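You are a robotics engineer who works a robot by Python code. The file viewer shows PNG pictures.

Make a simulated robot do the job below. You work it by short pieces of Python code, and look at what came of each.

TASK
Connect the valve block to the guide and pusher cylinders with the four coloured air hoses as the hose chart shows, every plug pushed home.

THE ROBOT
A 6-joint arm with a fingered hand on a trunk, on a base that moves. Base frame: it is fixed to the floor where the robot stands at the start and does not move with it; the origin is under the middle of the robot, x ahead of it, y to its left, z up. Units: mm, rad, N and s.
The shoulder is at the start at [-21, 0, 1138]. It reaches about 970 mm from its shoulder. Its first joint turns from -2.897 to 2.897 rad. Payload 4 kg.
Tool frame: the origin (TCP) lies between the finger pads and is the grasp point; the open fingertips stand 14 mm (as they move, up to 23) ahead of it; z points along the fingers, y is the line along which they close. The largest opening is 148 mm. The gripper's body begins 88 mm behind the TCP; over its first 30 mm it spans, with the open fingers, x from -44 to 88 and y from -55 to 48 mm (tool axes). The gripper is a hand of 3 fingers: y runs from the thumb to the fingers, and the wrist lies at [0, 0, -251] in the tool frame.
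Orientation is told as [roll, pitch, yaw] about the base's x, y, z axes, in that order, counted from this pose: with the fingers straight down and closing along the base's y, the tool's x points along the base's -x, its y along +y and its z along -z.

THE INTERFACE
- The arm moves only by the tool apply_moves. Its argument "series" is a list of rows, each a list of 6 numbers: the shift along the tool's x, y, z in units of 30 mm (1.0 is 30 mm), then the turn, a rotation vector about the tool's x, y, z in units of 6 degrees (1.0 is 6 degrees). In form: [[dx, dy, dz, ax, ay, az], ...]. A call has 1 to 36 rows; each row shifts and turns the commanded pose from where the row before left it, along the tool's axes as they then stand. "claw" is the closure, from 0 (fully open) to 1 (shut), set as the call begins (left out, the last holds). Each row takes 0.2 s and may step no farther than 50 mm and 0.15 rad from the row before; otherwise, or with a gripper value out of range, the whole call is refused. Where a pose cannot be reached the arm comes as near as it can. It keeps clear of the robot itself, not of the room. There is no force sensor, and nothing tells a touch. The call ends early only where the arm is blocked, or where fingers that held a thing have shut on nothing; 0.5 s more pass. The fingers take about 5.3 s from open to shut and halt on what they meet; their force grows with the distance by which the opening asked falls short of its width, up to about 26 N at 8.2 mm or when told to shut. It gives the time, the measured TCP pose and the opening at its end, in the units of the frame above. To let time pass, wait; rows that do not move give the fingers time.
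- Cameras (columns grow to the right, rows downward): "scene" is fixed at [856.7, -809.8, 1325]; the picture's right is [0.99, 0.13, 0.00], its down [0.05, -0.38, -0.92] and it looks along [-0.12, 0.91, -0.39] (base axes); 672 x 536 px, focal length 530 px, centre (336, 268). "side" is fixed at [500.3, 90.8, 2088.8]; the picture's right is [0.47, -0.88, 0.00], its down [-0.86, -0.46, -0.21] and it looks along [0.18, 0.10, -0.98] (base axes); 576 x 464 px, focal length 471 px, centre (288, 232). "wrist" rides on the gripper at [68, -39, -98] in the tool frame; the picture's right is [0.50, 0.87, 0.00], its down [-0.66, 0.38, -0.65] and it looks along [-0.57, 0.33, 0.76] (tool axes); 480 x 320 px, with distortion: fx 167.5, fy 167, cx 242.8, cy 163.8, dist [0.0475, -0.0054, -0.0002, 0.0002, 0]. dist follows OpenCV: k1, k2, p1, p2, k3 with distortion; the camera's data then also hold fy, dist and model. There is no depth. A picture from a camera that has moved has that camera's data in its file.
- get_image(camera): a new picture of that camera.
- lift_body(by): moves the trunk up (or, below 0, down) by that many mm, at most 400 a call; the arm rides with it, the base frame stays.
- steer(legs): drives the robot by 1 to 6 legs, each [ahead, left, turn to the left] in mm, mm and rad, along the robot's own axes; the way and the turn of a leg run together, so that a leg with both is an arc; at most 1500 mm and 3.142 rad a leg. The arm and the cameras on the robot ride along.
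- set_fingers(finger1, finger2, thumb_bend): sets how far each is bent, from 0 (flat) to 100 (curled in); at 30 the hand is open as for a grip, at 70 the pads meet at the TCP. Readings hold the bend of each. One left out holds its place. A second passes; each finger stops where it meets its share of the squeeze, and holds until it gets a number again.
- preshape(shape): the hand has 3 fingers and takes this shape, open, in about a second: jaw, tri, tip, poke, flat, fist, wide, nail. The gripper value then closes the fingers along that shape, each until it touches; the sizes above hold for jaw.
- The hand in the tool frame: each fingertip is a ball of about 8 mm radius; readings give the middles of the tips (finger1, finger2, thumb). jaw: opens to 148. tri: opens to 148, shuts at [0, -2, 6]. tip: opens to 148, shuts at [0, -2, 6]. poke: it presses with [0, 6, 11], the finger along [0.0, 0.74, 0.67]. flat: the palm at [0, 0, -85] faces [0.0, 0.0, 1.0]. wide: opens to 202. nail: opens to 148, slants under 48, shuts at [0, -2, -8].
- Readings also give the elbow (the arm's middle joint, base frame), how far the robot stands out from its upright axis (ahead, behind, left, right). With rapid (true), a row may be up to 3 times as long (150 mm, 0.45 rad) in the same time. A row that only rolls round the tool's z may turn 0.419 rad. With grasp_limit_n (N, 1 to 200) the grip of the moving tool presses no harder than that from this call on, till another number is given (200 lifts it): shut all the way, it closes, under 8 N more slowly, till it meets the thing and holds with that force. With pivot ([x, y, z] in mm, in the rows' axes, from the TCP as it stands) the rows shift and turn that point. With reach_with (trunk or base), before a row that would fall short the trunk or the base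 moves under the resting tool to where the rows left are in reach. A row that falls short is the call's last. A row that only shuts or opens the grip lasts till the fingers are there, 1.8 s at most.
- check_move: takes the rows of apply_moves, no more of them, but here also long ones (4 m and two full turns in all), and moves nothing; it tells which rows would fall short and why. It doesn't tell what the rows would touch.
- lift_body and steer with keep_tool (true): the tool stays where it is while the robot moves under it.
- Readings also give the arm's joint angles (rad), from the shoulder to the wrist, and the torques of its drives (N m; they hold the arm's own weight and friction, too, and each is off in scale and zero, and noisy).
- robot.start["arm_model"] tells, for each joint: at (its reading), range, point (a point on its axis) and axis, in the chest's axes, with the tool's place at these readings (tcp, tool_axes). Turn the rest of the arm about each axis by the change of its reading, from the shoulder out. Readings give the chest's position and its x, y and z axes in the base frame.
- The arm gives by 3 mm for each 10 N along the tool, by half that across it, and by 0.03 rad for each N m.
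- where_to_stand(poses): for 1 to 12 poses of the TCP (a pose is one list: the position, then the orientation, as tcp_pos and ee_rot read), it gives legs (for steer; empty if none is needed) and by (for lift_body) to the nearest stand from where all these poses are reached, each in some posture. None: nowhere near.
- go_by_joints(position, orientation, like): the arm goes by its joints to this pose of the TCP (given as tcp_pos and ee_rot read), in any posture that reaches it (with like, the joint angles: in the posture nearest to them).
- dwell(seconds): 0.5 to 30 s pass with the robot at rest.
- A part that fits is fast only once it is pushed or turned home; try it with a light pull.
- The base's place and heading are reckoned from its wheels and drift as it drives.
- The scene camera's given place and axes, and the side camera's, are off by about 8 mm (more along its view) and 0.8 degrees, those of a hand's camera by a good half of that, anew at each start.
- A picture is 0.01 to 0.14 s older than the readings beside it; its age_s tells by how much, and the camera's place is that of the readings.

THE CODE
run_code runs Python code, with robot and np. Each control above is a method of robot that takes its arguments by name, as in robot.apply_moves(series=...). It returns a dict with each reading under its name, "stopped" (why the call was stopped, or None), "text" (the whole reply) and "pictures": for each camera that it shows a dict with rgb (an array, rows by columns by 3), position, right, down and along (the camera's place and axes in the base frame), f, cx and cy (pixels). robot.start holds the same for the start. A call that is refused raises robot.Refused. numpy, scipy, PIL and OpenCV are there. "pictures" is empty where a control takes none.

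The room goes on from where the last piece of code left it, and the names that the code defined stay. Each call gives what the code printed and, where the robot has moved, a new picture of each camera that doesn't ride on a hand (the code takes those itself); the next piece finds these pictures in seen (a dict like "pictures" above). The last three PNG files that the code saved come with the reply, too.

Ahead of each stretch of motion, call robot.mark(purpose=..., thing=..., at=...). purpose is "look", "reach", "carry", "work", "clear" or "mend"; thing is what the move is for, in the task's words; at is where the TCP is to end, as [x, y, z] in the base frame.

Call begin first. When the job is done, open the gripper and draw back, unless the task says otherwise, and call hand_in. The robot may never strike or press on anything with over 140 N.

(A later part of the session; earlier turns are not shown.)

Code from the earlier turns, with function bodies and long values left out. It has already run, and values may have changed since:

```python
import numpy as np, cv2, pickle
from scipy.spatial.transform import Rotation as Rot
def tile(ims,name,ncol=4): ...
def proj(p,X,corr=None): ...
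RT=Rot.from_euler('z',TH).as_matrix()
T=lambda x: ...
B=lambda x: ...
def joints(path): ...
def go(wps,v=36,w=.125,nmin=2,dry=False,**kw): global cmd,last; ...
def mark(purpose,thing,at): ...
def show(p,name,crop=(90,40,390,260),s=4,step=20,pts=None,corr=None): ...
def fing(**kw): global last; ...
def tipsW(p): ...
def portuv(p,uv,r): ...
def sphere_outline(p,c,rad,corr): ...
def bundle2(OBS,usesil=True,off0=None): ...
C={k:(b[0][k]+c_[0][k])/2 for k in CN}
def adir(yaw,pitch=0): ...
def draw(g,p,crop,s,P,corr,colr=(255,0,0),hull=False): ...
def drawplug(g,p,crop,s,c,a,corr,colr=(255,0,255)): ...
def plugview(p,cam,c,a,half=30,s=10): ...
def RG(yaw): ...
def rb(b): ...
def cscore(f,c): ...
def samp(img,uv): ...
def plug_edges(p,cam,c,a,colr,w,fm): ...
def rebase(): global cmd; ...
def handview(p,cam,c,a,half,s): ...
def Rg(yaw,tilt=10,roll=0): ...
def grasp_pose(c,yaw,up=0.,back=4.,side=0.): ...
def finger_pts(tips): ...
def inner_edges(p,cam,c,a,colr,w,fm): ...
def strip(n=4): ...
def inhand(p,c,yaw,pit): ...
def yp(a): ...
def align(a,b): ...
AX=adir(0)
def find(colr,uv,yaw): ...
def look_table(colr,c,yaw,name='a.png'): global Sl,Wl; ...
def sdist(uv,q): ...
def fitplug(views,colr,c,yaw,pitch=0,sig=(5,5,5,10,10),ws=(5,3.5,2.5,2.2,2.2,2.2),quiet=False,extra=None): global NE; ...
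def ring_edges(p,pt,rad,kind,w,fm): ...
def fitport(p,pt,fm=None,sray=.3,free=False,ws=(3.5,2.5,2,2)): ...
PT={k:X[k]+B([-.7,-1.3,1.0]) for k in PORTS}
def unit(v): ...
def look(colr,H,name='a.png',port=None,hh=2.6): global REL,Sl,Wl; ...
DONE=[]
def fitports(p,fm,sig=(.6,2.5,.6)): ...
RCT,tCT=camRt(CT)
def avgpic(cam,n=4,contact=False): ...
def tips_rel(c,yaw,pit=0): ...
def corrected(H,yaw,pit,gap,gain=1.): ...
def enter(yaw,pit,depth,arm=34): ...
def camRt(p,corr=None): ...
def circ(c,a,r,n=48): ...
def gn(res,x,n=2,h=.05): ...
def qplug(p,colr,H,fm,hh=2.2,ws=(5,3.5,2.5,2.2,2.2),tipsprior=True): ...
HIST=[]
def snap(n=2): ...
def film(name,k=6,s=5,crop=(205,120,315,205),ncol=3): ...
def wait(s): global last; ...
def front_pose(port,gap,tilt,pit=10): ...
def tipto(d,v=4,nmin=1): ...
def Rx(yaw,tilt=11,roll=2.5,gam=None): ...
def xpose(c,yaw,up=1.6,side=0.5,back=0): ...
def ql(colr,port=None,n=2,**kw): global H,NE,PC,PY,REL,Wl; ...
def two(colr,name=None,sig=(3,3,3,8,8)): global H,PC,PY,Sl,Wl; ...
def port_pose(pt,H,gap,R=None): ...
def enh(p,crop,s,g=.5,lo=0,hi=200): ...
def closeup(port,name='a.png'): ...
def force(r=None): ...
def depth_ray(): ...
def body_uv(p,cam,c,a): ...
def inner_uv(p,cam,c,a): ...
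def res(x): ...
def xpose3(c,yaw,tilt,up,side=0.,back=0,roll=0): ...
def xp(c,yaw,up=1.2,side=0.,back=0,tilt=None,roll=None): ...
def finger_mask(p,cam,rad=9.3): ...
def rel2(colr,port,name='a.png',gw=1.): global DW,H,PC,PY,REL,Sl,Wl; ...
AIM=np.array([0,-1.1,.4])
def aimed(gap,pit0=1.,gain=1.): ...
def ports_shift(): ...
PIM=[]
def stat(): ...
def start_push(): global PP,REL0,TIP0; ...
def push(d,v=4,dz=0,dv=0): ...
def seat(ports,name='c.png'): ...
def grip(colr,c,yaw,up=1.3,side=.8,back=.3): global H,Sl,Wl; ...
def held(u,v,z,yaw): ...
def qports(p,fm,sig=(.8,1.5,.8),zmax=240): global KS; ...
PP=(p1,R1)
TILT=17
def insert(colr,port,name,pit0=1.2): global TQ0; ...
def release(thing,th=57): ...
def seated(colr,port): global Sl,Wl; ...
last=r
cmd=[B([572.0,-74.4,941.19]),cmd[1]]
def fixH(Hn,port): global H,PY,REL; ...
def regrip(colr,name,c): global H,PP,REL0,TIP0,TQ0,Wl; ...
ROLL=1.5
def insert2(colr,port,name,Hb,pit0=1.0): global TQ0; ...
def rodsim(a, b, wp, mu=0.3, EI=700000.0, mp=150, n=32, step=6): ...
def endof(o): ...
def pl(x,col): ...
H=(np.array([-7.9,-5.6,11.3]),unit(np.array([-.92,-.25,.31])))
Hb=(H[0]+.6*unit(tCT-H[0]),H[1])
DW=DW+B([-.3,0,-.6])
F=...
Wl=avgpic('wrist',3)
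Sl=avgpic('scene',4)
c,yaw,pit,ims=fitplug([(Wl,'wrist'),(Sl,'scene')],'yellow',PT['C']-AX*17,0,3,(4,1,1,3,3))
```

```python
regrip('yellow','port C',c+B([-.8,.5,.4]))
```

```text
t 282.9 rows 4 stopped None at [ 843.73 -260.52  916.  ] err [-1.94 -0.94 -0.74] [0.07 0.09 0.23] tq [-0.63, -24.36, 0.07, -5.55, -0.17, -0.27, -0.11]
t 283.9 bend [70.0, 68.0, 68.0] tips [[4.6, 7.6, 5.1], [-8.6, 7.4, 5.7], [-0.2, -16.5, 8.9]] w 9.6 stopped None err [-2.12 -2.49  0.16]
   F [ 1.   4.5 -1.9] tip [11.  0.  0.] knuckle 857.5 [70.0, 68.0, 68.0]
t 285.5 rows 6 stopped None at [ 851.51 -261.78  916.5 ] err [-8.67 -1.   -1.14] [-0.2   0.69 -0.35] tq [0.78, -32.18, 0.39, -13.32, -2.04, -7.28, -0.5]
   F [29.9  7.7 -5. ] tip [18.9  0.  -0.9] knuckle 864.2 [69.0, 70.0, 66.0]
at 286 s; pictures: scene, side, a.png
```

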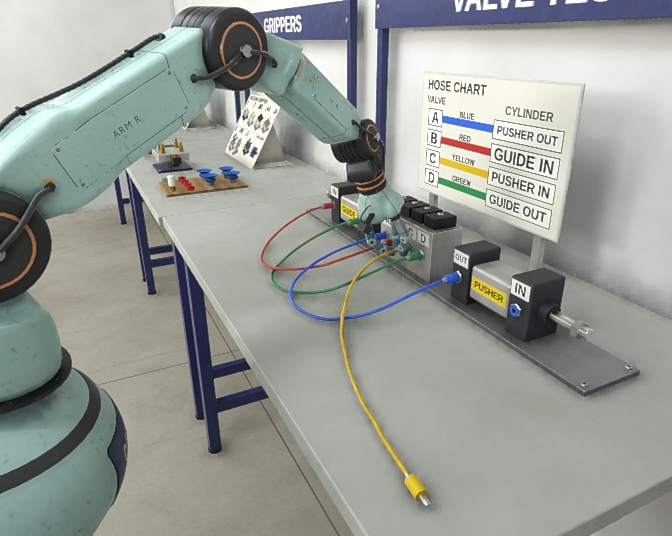

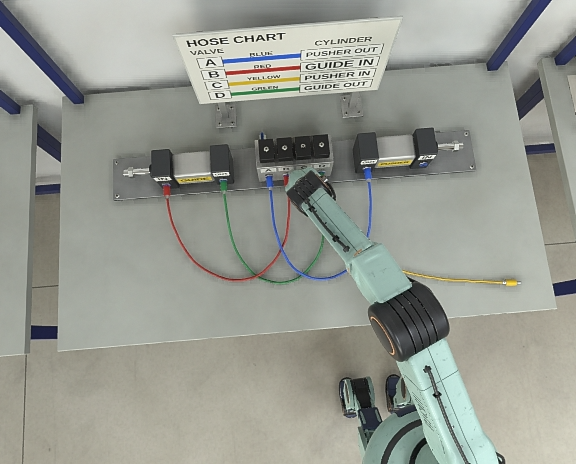

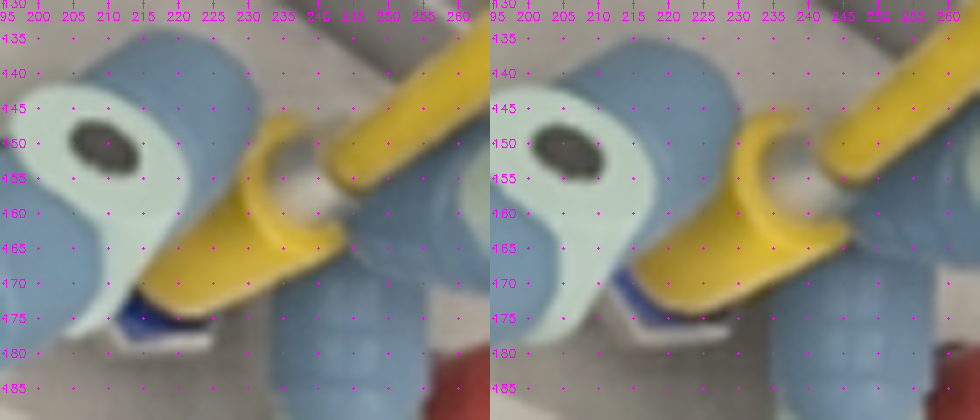

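```python
mark('work','light pull on yellow hose plug in port C',PP[0]+B([0,-1,0]))
F,d=push(0,v=6,dv=-1.5,dz=.3)
tile(PIM[-2:],'a.png',2)
```

```text
t 286.7 rows 5 stopped None at [ 849.1  -261.63  916.8 ] err [ 3.42 -0.56 -0.24] [ 0.11 -0.19  0.01] tq [-4.72, -24.23, 0.25, -3.46, 0.58, 0.77, -0.01]
   F [-8.9  2.3  2.4] tip [16.6  0.5 -0. ] knuckle 862.0 [70.0, 69.0, 66.0]
at 287 s; pictures: scene, side, a.png
```

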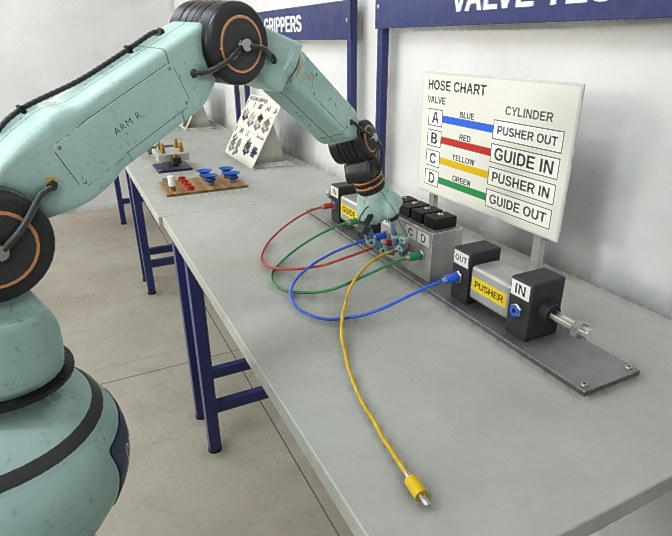

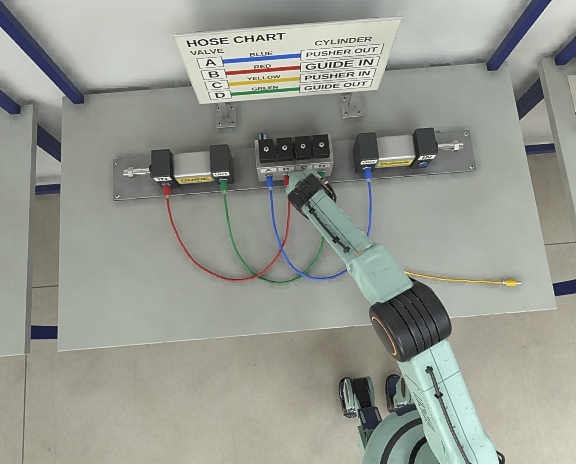

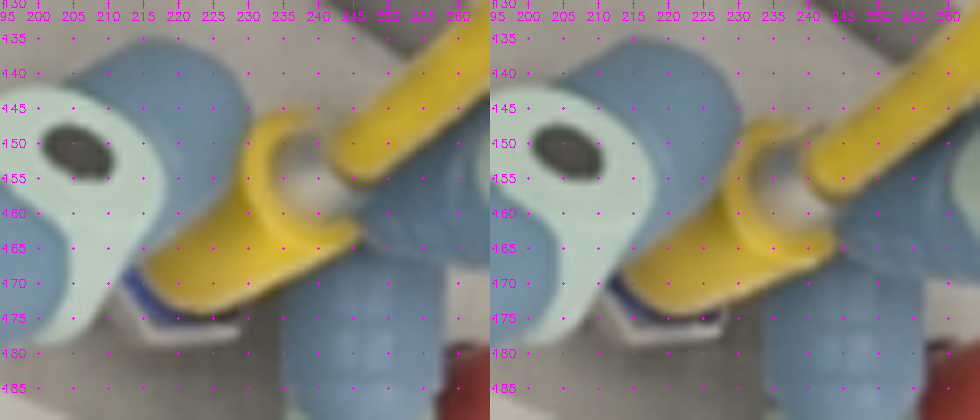

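```python
def release(thing,th=58.5):
    p,R=cmd
    mark('clear',thing,p+B([-16,5,28]))
    fing(finger1=68.8,finger2=68.5,thumb_bend=th)
    go([(p+B([-3,3.5,3]),R),(p+B([-16,5,30]),R)],v=14)
release('yellow hose plug in port C');DONE.append('C')
ims0=seated('yellow','C');seat(['C','D'])
c,yaw,_,ims=find('yellow',(511,283),-98);tile(ims0+ims,'b.png',2)
wps=[(B([790,-300,972]),Rx(-8,22,ROLL)),(B([575,-705,935]),Rx(-87,18,ROLL)),xp(c+B([-.8,-1.5,0]),yaw,18,2)]
go(wps+[xp(c,yaw)],dry=True)
```

```text
t 288.0 bend [68.0, 68.0, 58.0] tips [[9.8, 5.9, 6.0], [-9.9, 7.2, 5.9], [0.2, -30.9, 6.7]] w 23.0 stopped None err [-0.72  0.6  -2.14]
t 289.3 rows 5 stopped None at [ 828.43 -255.78  947.6 ] err [-1.24  0.3   0.56] [ 0.1  -0.08  0.18] tq [-0.83, -23.22, 0.05, -5.78, -0.1, -0.27, -0.09]
plug [ 860.56 -266.78  913.26    1.62   -2.48] n [41, 26] 24 rms px 0.2 sig [0.65 0.24 0.43 0.86 1.01]
SEAT [-14.93  -1.59   0.51]
plug [ 552.47 -777.59  857.89  -95.62    0.07] n [24, 64] 0 rms px 0.19 sig [0.23 0.36 0.32 1.11 0.5 ]
rows 20 ikerr 0.0 
 [-0.45  0.31  0.    1.32 -0.66  0.37 -1.02] [ 0.41  0.77  0.    2.15 -0.39  0.59  0.14] [0.08 0.07 0.   0.11 0.05 0.04 0.12]
every row is in reach
fingertips at the last pose, as now bent (base frame): [[890.0, -323.0, 860.0], [901.0, -338.0, 865.0], [866.0, -352.0, 863.0]]
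at 289 s; pictures: scene, side, c.png, b.png
```

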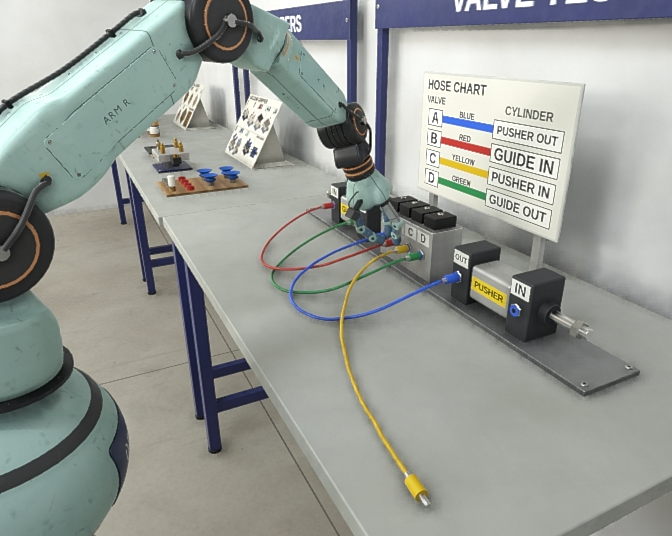

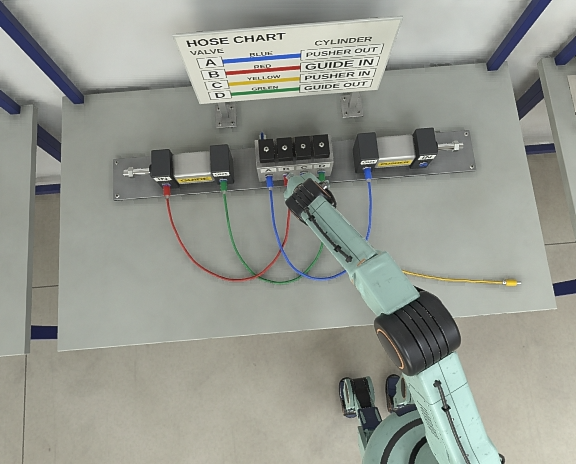

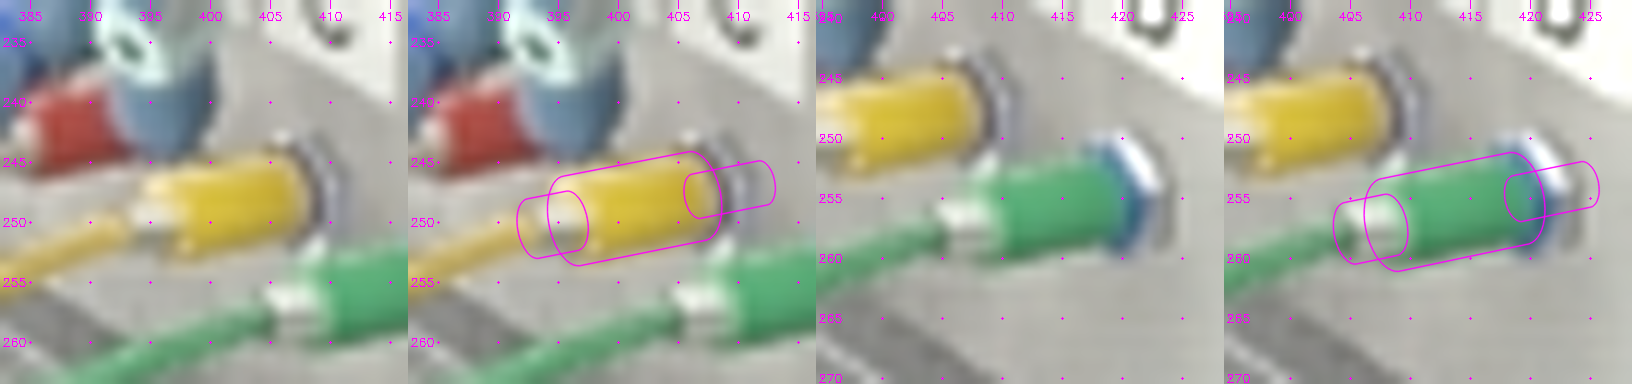

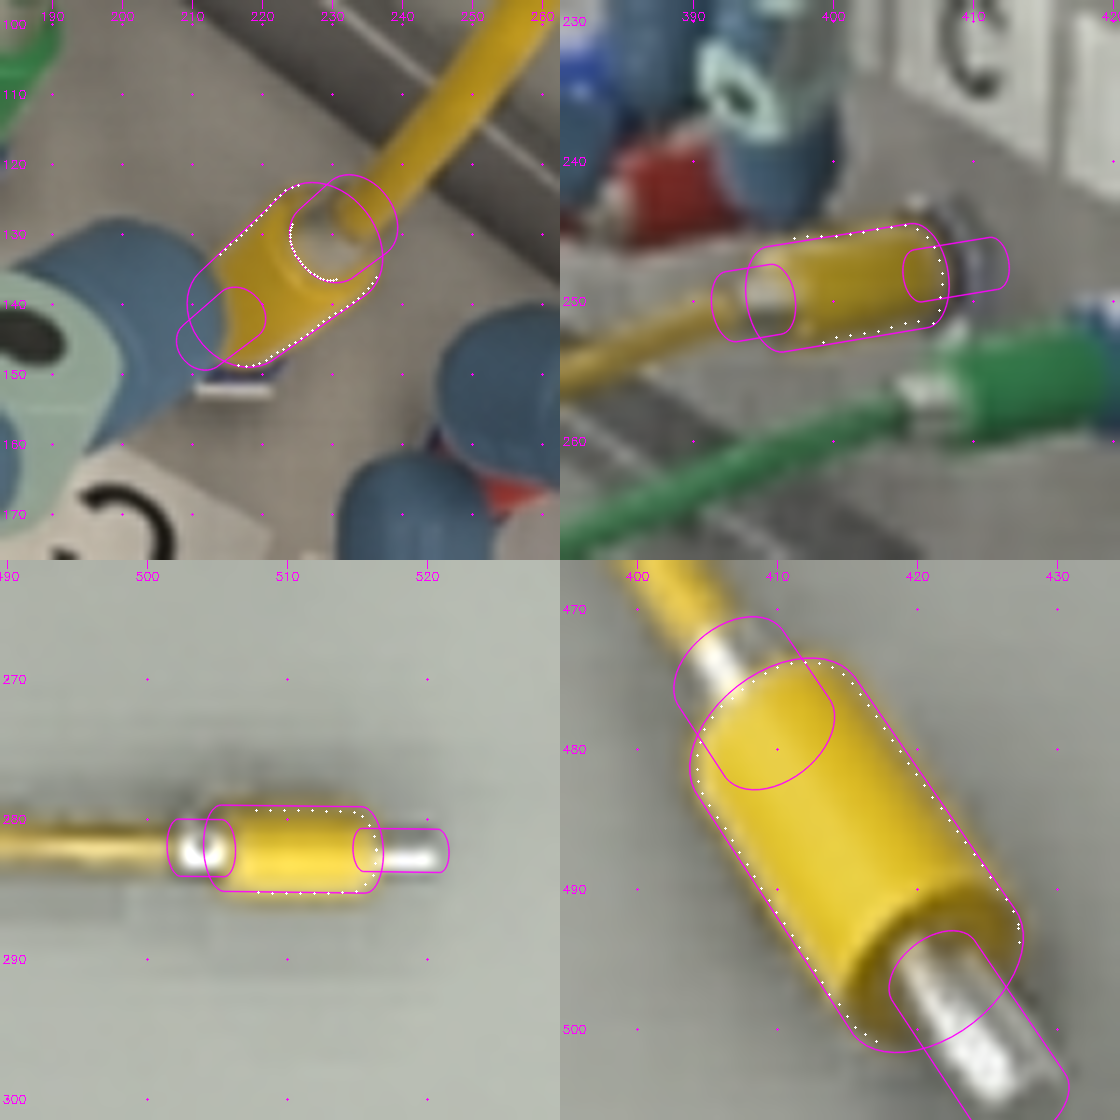

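```python
mark('reach','yellow hose free plug',xp(c,yaw)[0])
go(wps)
c,yaw=look_table('yellow',c+B([-.8,-1.5,0]),yaw);print(last['fingertips'])
```

```text
t 293.6 rows 19 stopped None at [ 563.56 -765.63  884.9 ] err [-0.73  1.76  0.62] [-0.21 -0.27 -0.11] tq [0.61, -17.4, 0.16, -3.04, -0.19, 0.03, 0.0]
plug [ 551.21 -780.14  857.58  -96.06   -0.03] n [55] 26 rms px 0.12 sig [0.11 0.22 0.15 0.56 0.28]
[-23.47  15.68  18.43  -4.56  18.45  24.34]
[[9.8, 5.9, 6.0], [-10.2, 5.6, 6.0], [-0.4, -29.7, 6.2]]
at 294 s; pictures: scene, side, a.png
```

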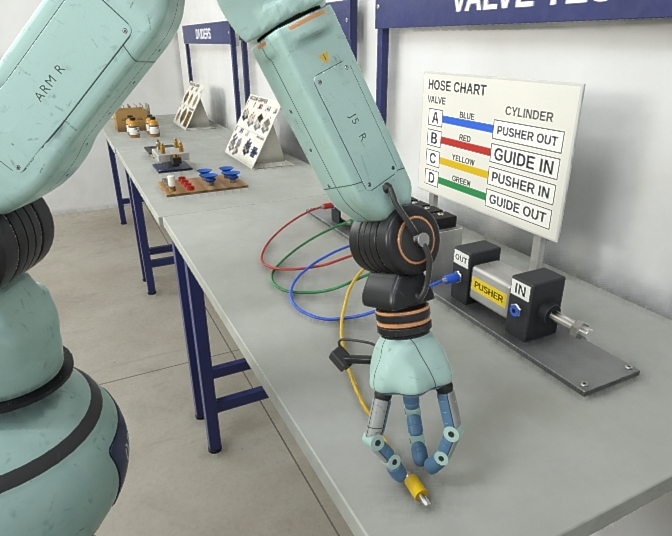

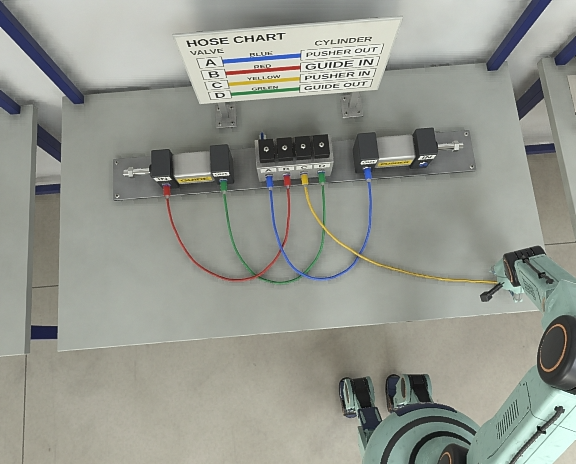

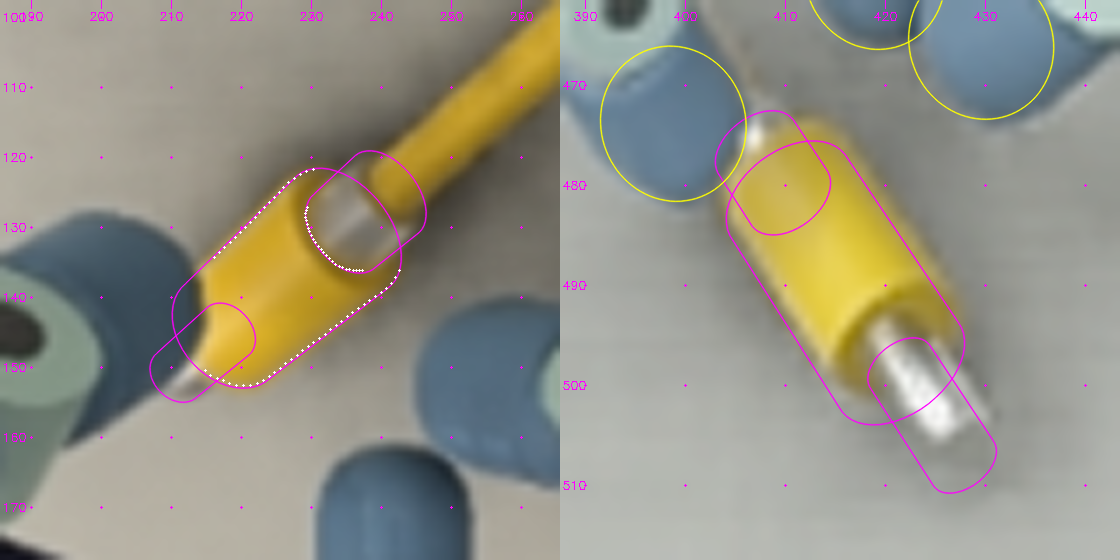

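```python
grip('yellow',c,yaw,-0.1,.1,-.1)
```

```text
t 294.9 rows 4 stopped None at [ 561.58 -768.29  866.5 ] err [-0.44  0.16  0.32] [-0.15 -0.38 -0.03] tq [1.07, -17.6, 0.09, -2.93, -0.22, 0.07, 0.03]
t 296.2 bend [70.0, 69.0, 68.0] tips [[5.1, 6.7, 5.0], [-7.2, 7.4, 6.7], [0.1, -14.9, 7.9]] w 8.6 stopped None err [-0.84  1.38  3.42]
plug [ 556.7  -777.4   860.77  -98.54   -2.19] n [20] 14 rms px 0.2 sig [0.45 1.19 0.82 0.93 1.02]
[[-15.3, 8.5, 1.7], [-3.5, 11.5, 4.1], [-5.6, -11.7, 1.1]]
(array([-6.9 , -4.47, 11.26]), array([-0.92, -0.19,  0.33]))
at 296 s; pictures: scene, side, a.png
```

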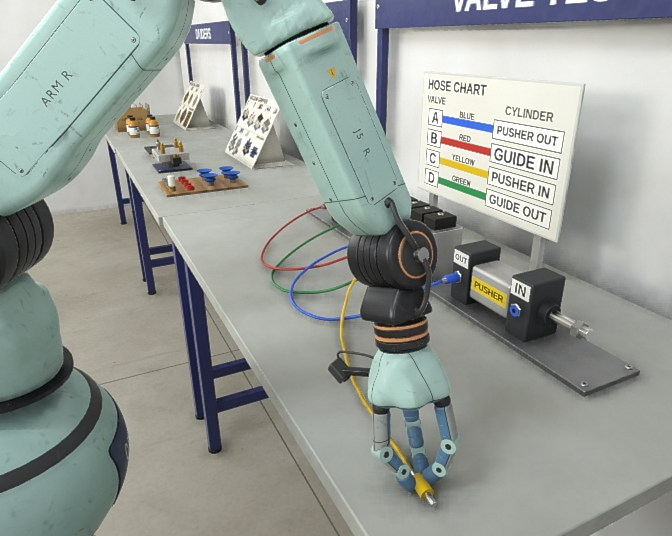

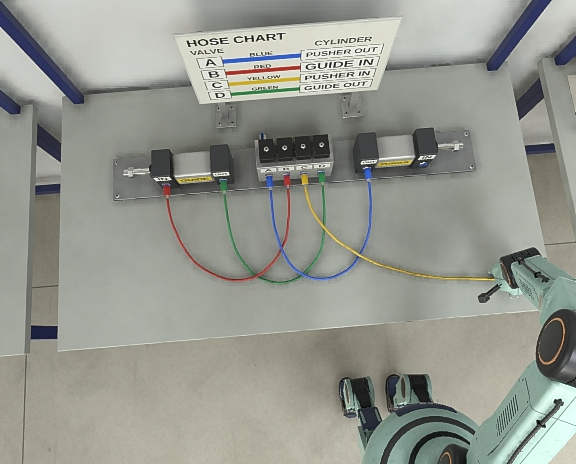

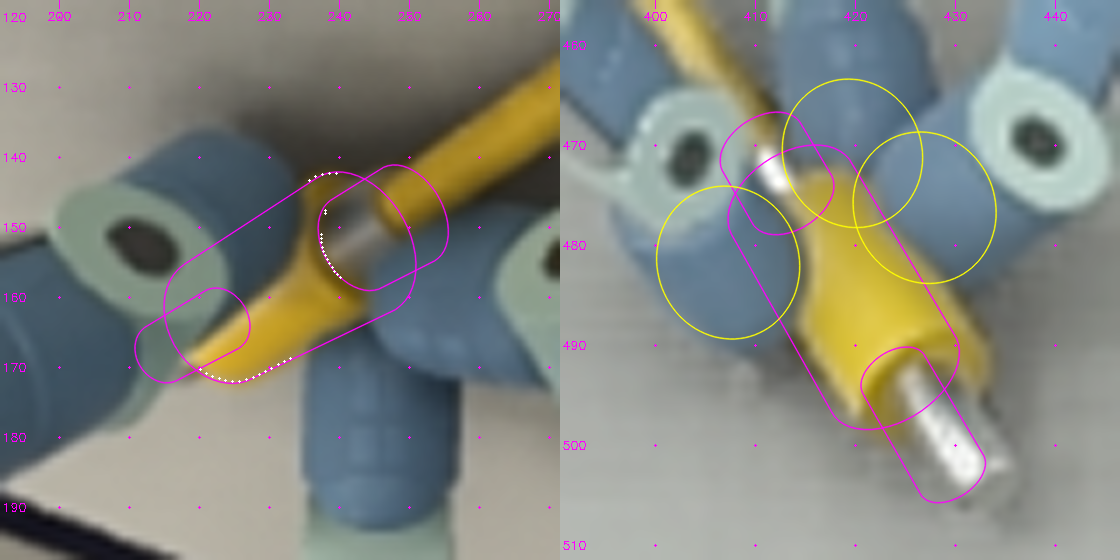

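```python
H=(np.array([-7.4,-4.4,11.9]),unit(np.array([-.932,-.2,.30])))
pp=port_pose(PT['PI']+B(AIM)+B([0,0,-1.3]),H,7,Rx(0,TILT,ROLL))
mark('carry','yellow hose plug to PUSHER IN',pp[0])
p0,R0=cmd
go([(p0+B([3,2,25]),R0),held(640,-765,915,-70),held(745,-690,922,-36),held(802,-608,918,-8),held(822,-585,913,0)],v=26,w=.11)
TQ0=np.array(last['joint torques'])
rel2('yellow','PI');print(last['bend'],last['fingertips'])
```

```text
t 300.3 rows 19 stopped None at [ 811.94 -580.8   922.8 ] err [1.29 1.83 0.79] [-0.15  0.08  0.17] tq [0.67, -23.25, 0.11, -4.76, 0.12, -0.46, -0.08]
plug [ 823.64 -588.44  915.17    0.38    4.48] n [24, 4] 19 rms px 0.25 sig [1.19 0.62 0.83 0.78 1.01]
REL [-23.67  -5.86   4.61] shift [-0.51  0.57 -1.02] [('PI', 16), ('PI', 0)] H [-7.42 -8.43 11.37] [-95.45 -19.78  22.33] [[-16.5, 8.5, 2.7], [-4.5, 12.9, 5.7], [-6.6, -12.2, 2.6]] knuckle u 828.3 tilt 17.4
[71.0, 70.0, 66.0] [[6.1, 3.2, 5.4], [-6.9, 5.1, 5.3], [0.7, -19.1, 6.9]]
at 300 s; pictures: scene, side, a.png
```

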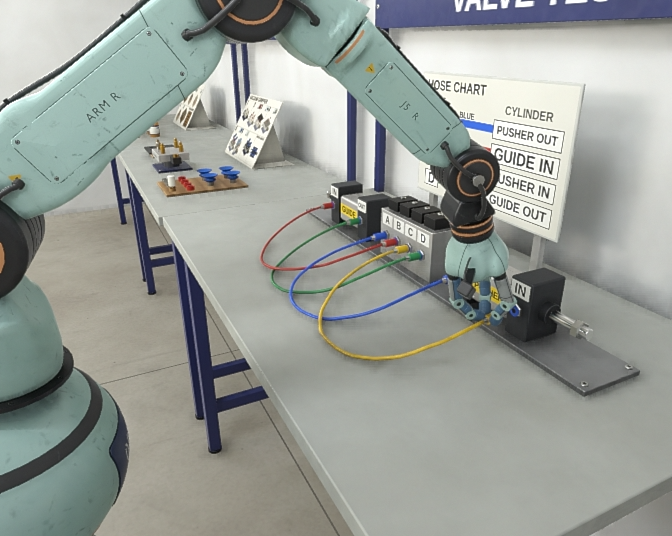

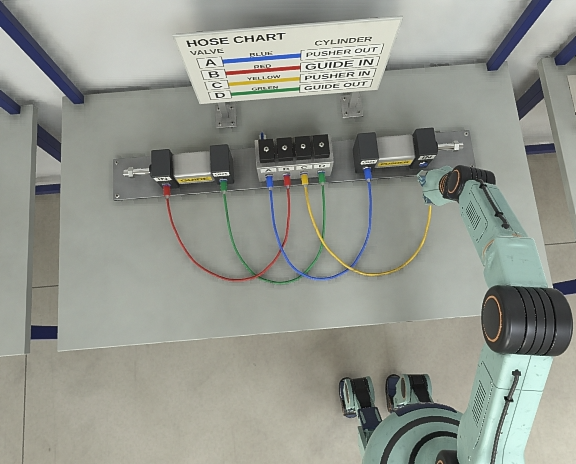

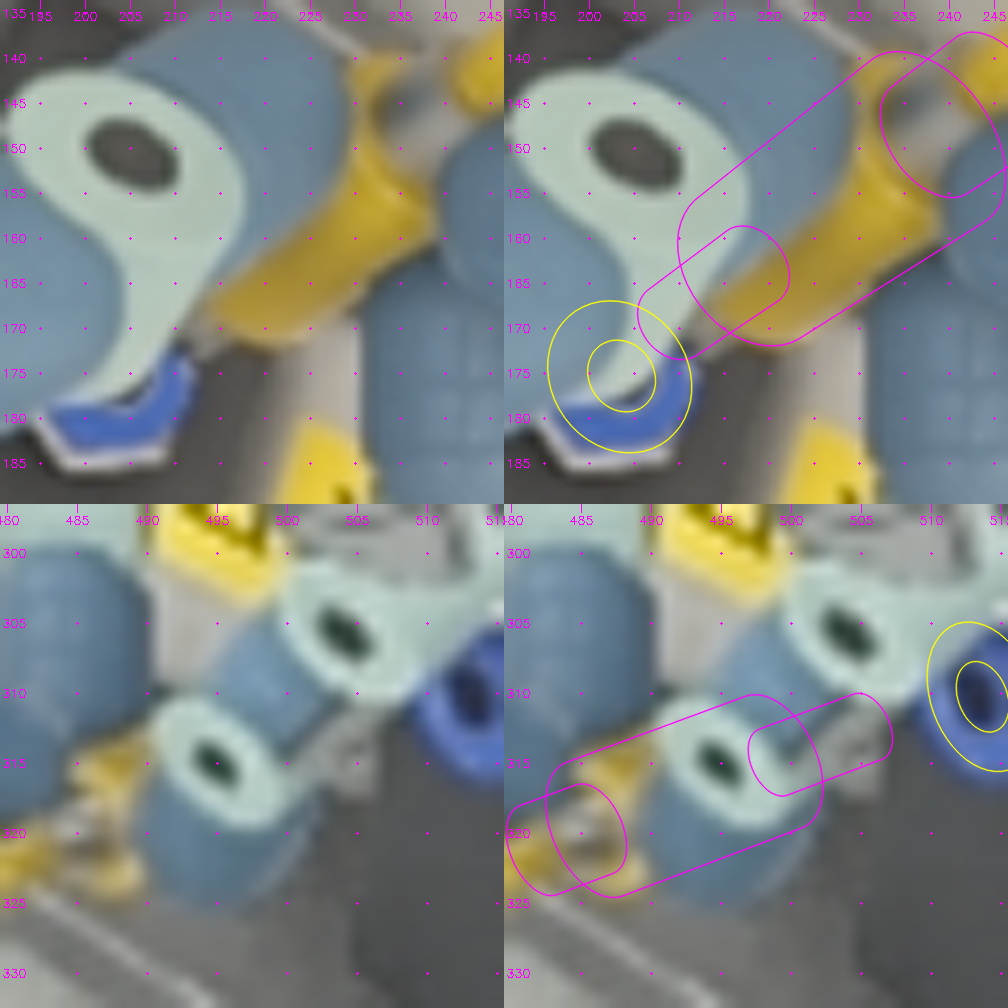

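```python
Sl=avgpic('scene',10);W=HIST[-1][0]
c2,y2,pit,ims=fitplug([(W,'wrist')],'yellow',HIST[-1][1]+B([.3,.3,-.5]),0,0,(1.5,1.5,1.5,2,2));print(T(c2+27*adir(y2,pit)-PT['PI']),inhand(W,c2,y2,pit))
crop=(476,298,520,332);g=enh(Sl,crop,16,.8,20,200);g2=g.copy();drawplug(g2,Sl,crop,16,c2,adir(y2,pit),C['scene'])
for rr in(8.9,4.2):draw(g2,Sl,crop,16,circ(PT['PI'],AX,rr),C['scene'],(255,255,0))
tile([g,g2]+ims,'a.png',2)
```

```text
plug [ 823.18 -588.82  915.54    0.74    3.91] n [25] 15 rms px 0.24 sig [1.15 0.57 0.81 0.76 1.03]
[-24.11  -6.08   4.7 ] (array([-7.03, -8.72, 10.88]), array([-0.95, -0.19,  0.23]))
at 300 s; pictures: a.png
```

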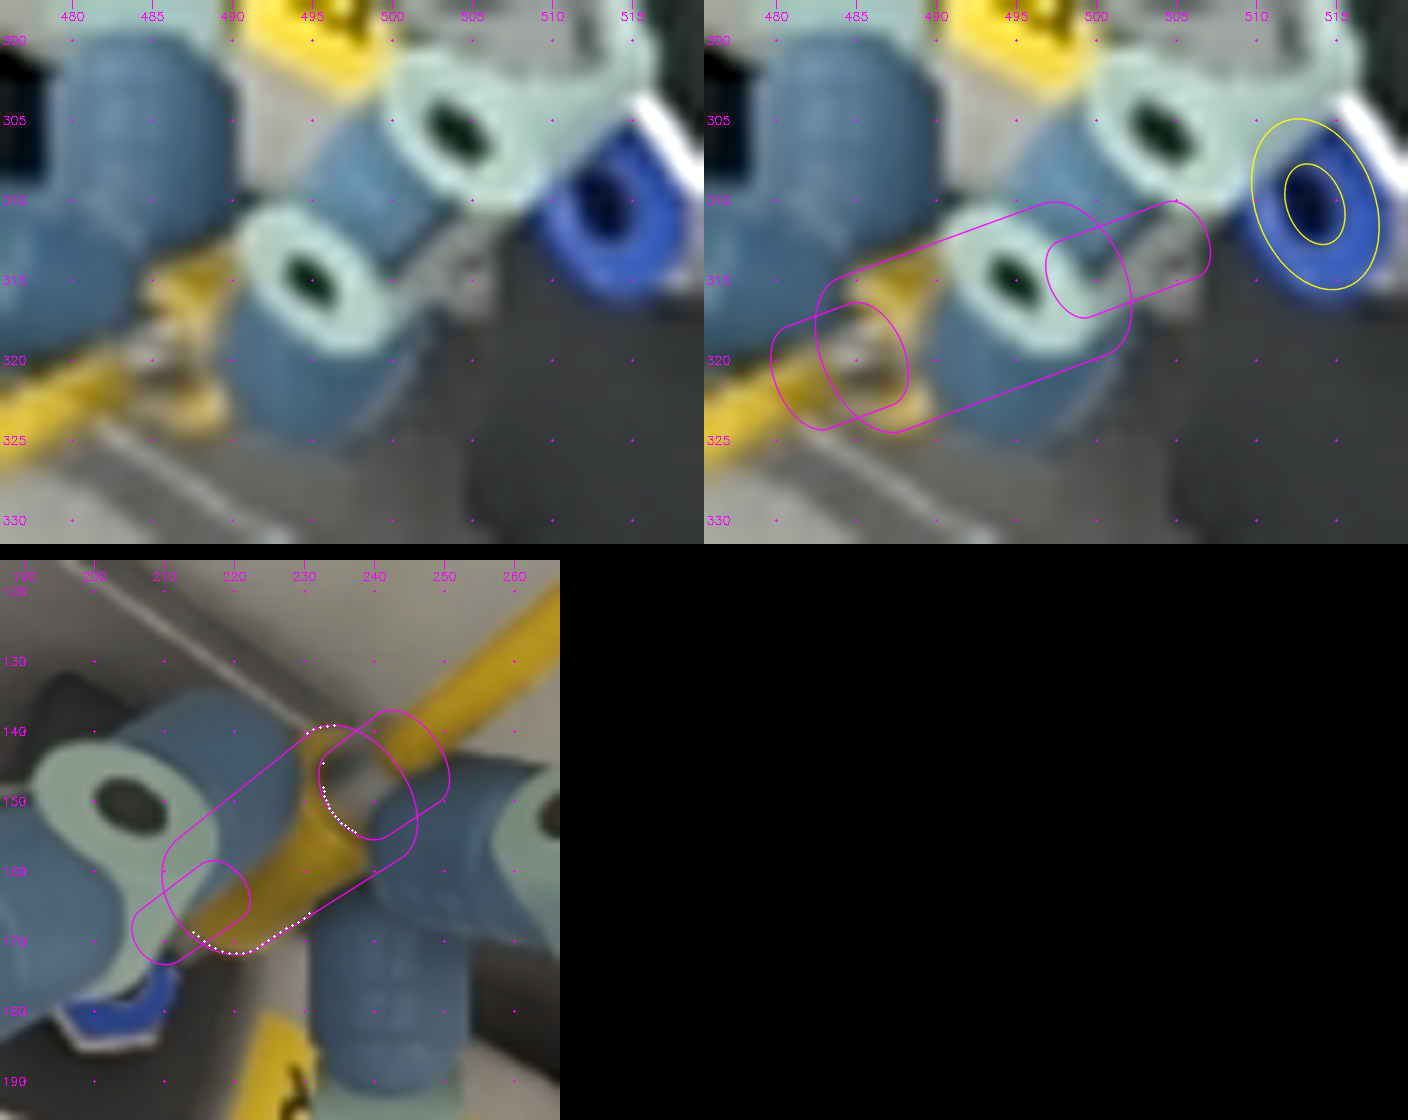

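```python
a_=adir(.7,2.4);c_=PT['PI']+B([-23.1,-5.2,3.6])-27*a_
Hb=inhand(W,c_,.7,2.4);print(Hb)
insert2('yellow','PI','PUSHER IN',Hb,pit0=1.2)
```

```text
(array([-8.  , -8.03, 11.58]), array([-0.95, -0.19,  0.26]))
REL [-23.1  -5.2   3.6] PY [0.7 2.4]
t 301.7 rows 5 stopped None at [ 830.71 -577.66  920.4 ] err [-0.19  0.53  1.01] [ 0.1  -0.36  0.14] tq [0.08, -23.24, 0.34, -5.01, 0.02, -0.49, 0.01]
plug [ 843.37 -583.03  911.63    0.74    4.73] n [24, 3] 15 rms px 0.21 sig [1.18 0.59 0.83 0.88 1.02]
REL [-3.95 -0.28  1.18] shift [-0.04 -0.72 -0.24] [('PI', 8), ('PI', 0)] H [-7.97 -8.25 11.87] [-96.01 -18.19  21.24] [[-17.0, 8.5, 3.2], [-4.8, 12.7, 6.1], [-7.4, -12.4, 3.0]] knuckle u 848.6 tilt 17.0
REL [-3.97 -0.36  0.17] PY [0.1 2. ]
t 303.2 rows 5 stopped None at [ 837.12 -580.65  921.7 ] err [-2.84 -1.77  1.74] [-0.23 -0.03  0.09] tq [-2.1, -24.54, 0.29, -6.29, 0.53, -1.66, -0.1]
   F [ 5.2  2.5 -1.1] tip [ 2.3 -3.5  0.9] knuckle 854.8 [70.0, 69.0, 69.0]
t 304.7 rows 5 stopped None at [ 849.41 -577.94  926.7 ] err [-7.55  0.95  6.74] [-0.24  0.32 -0.29] tq [0.29, -21.24, 0.24, -8.3, -0.1, -5.61, -0.24]
   F [ 23.   -3.3 -13.9] tip [14.5 -1.   5.7] knuckle 866.3 [64.0, 74.0, 66.0]
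at 305 s; pictures: scene, side, b.png, a.png
```

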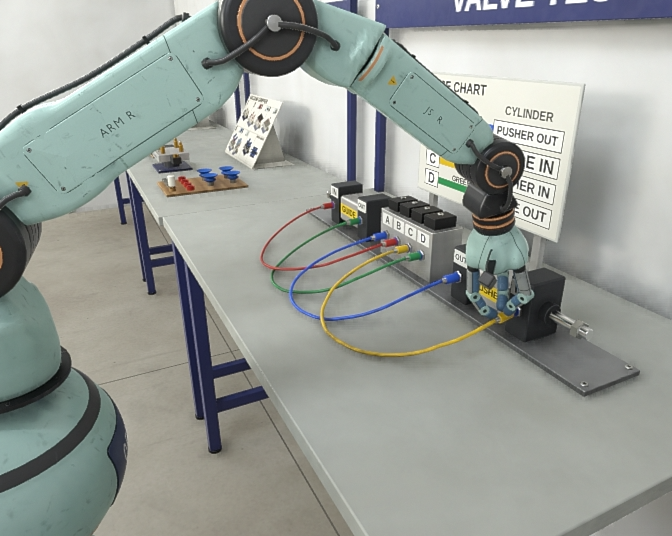

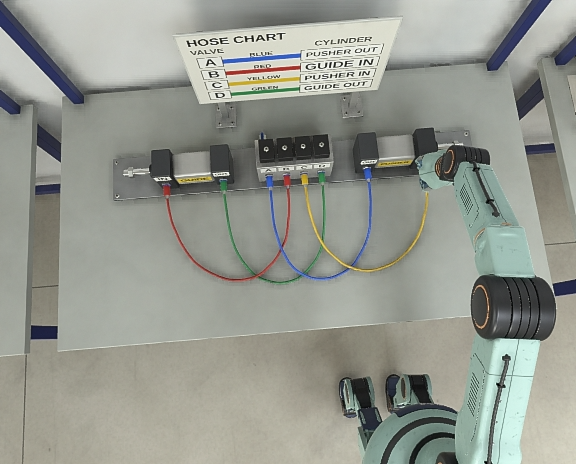

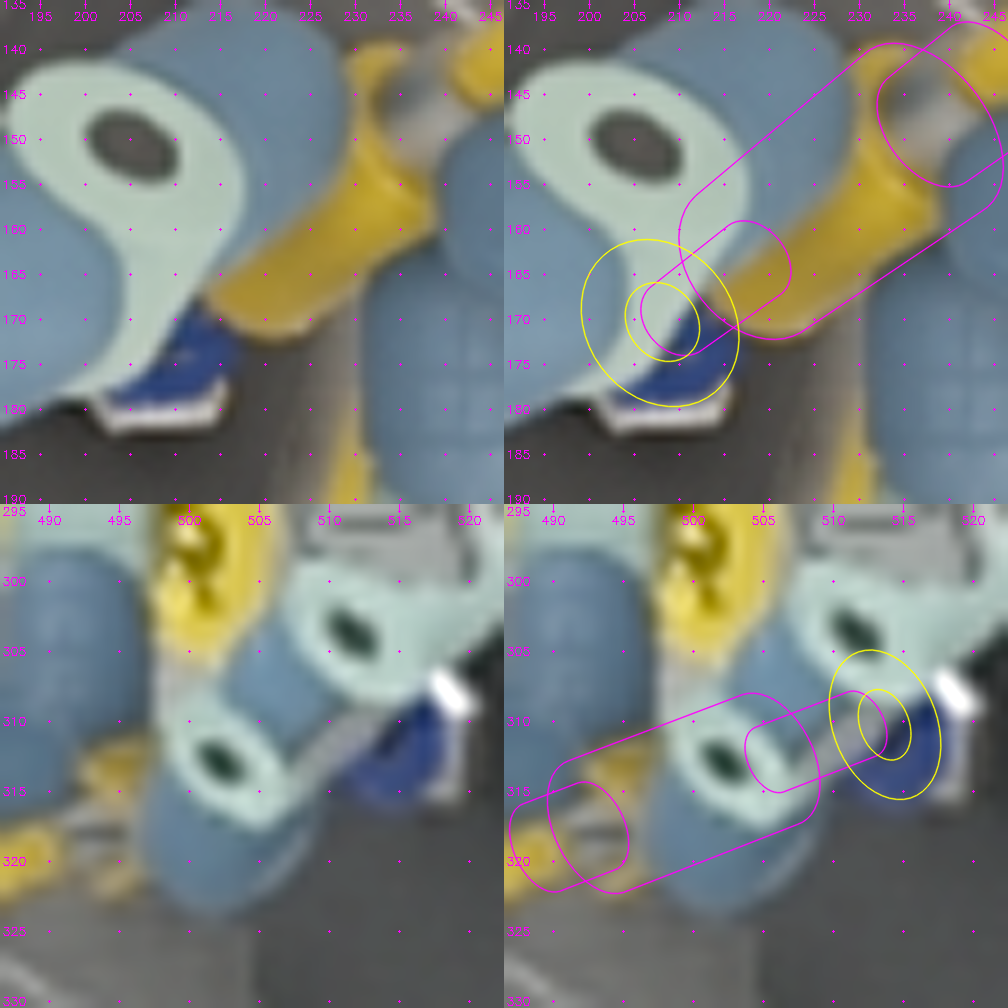

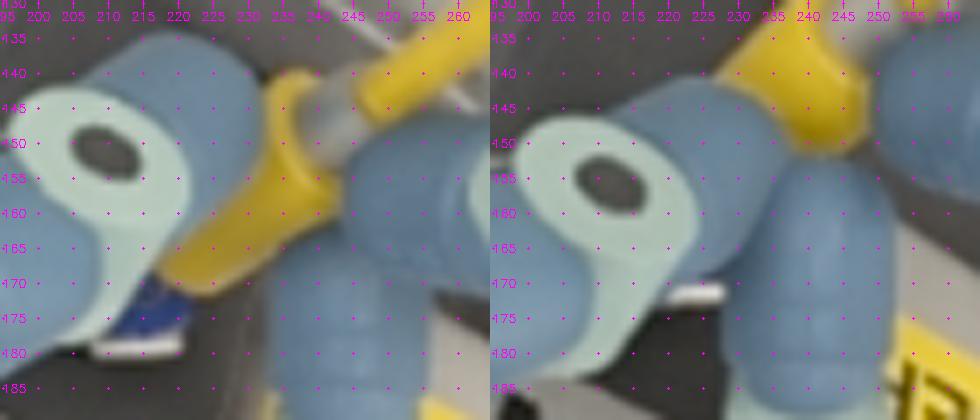

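```python
seat(['PI'],'b.png')
mark('mend','yellow hose plug in PUSHER IN',PT['PI']+B([-30,6,4]))
go([(B([844,-577.5,929]),cmd[1])],v=6);print(force())
fing(finger1=68,finger2=68,thumb_bend=59)
Wl=avgpic('wrist',3);Sl=avgpic('scene',4)
c,yaw,pit,ims=fitplug([(Wl,'wrist'),(Sl,'scene')],'yellow',PT['PI']-AX*18+B([0,0,-1.5]),0,5,(4,1.5,1.5,4,4));print(T(c-PT['PI']));tile(ims,'a.png',2)
```

```text
t 306.2 rows 5 stopped None at [ 843.72 -577.32  929.7 ] err [-0.28  0.18  0.7 ] [-0.14 -0.19  0.22] tq [0.47, -22.97, 0.11, -4.94, 0.12, -0.45, -0.09]
[-0.1 -0.1 -0.2]
t 307.1 bend [66.0, 68.0, 59.0] tips [[11.9, 7.9, 6.7], [-10.0, 5.2, 5.5], [0.0, -27.9, 6.0]] w 22.9 stopped None err [-0.45  0.29  0.3 ]
plug [ 851.41 -583.95  910.28    1.32    5.89] n [71, 21] 27 rms px 0.12 sig [0.49 0.25 0.4  0.51 0.67]
[-22.82  -1.56  -2.4 ]
at 307 s; pictures: scene, side, b.png, a.png
```

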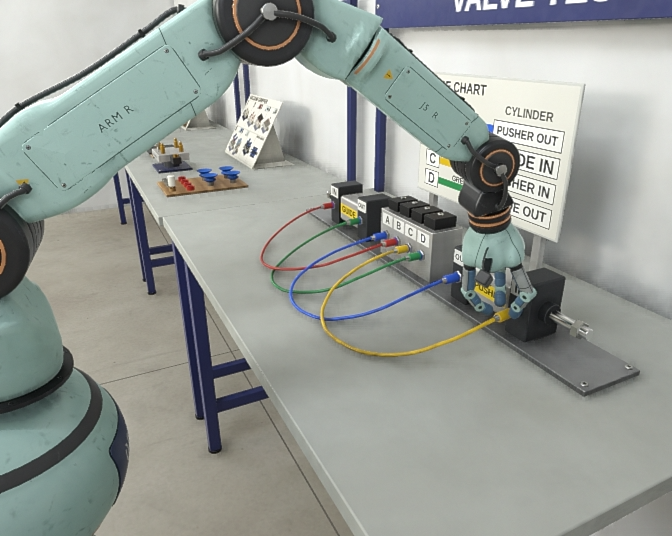

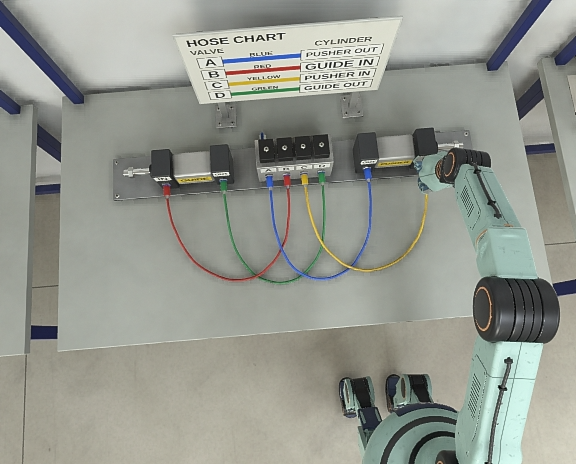

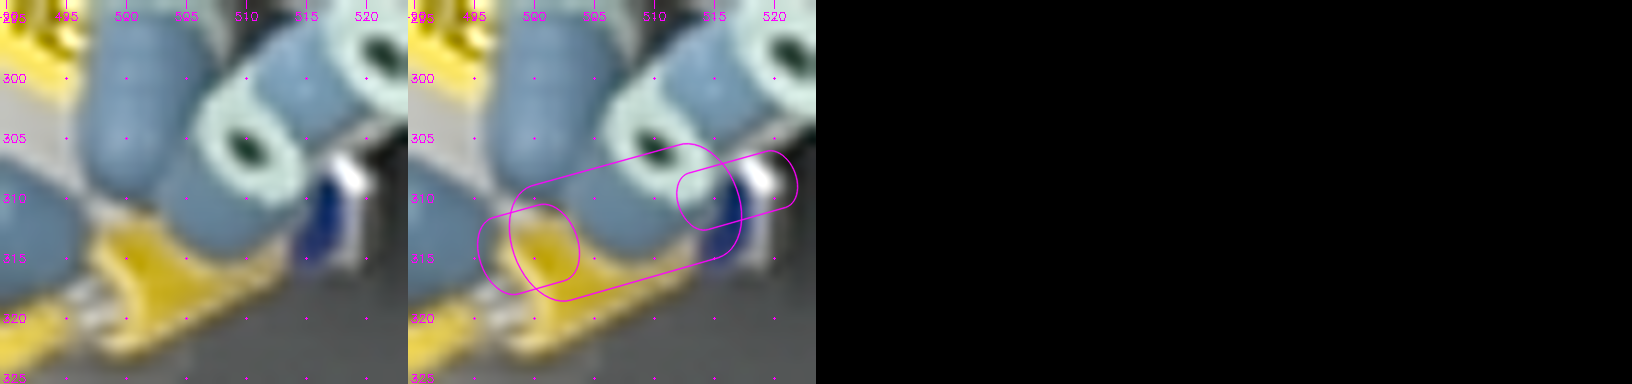

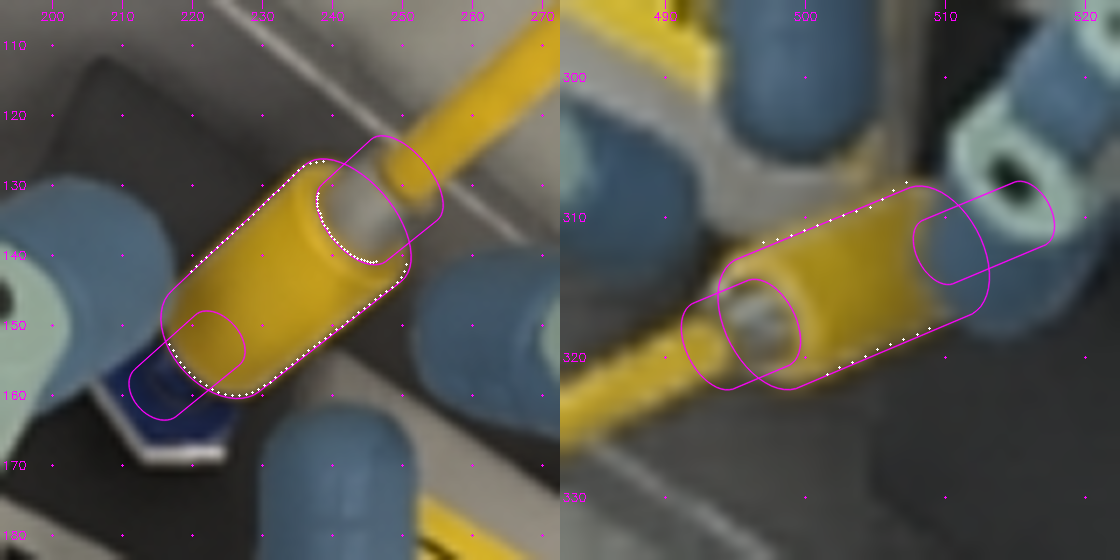

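```python
Rp=lambda deg:RT@Rot.from_euler('y',-deg,degrees=True).as_matrix()@RT.T
p1=c+Rp(3)@B([-14.4,6.3,5.7]);R1=Rx(0,27,0)
go([(p1+B([-.5,1.8,7]),Rx(0,24,0)),(p1,R1)],v=6,w=.08)
TQ0=np.array(last['joint torques'])
Wl=avgpic('wrist',3);Sl=avgpic('scene',4)
c,yaw,pit,ims=fitplug([(Wl,'wrist'),(Sl,'scene')],'yellow',c,yaw,pit,(1.5,1.5,1.5,4,4));print(T(c-PT['PI']),tips_rel(c,yaw,pit).round(1).tolist())
fing(finger1=72,finger2=72,thumb_bend=68);print(force())
Wl=snap();H=inhand(Wl,c,yaw,pit);tile(ims,'b.png',2)
rel2('yellow','PI',gw=.3)
```

```text
t 308.6 rows 5 stopped None at [ 836.98 -577.58  916.4 ] err [0.25 0.08 1.18] [ 0.17 -0.2   0.08] tq [0.56, -22.67, 0.07, -4.7, -0.19, -0.72, 0.08]
plug [ 850.57 -584.72  910.4     1.25    5.9 ] n [57, 11] 25 rms px 0.21 sig [0.83 0.29 0.38 0.45 0.57]
[-23.66  -2.33  -2.27] [[-20.1, 12.8, -3.2], [-1.3, 15.7, 5.0], [-7.5, -20.1, 2.6]]
t 309.7 bend [71.0, 69.0, 68.0] tips [[5.6, 5.3, 5.3], [-6.3, 6.7, 5.3], [0.4, -17.0, 9.0]] w 8.4 stopped None err [-1.08 -0.85  1.28]
[ 1.6  3.5 -2.5]
plug [ 850.6  -582.61  909.25   -0.63    7.41] n [22, 0] 15 rms px 0.17 sig [1.74 0.69 0.83 1.01 0.98]
REL [ 3.15 -0.5   0.06] shift [-0.02  0.   -0.05] [('PI', 4), ('PI', 0)] H [-9.01 -6.27 12.73] [-92.81 -15.62  33.81] [[-17.9, 9.0, 1.5], [-7.0, 12.3, 5.4], [-8.3, -12.1, 0.9]] knuckle u 846.1 tilt 27.2
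at 310 s; pictures: scene, side, b.png, a.png
```

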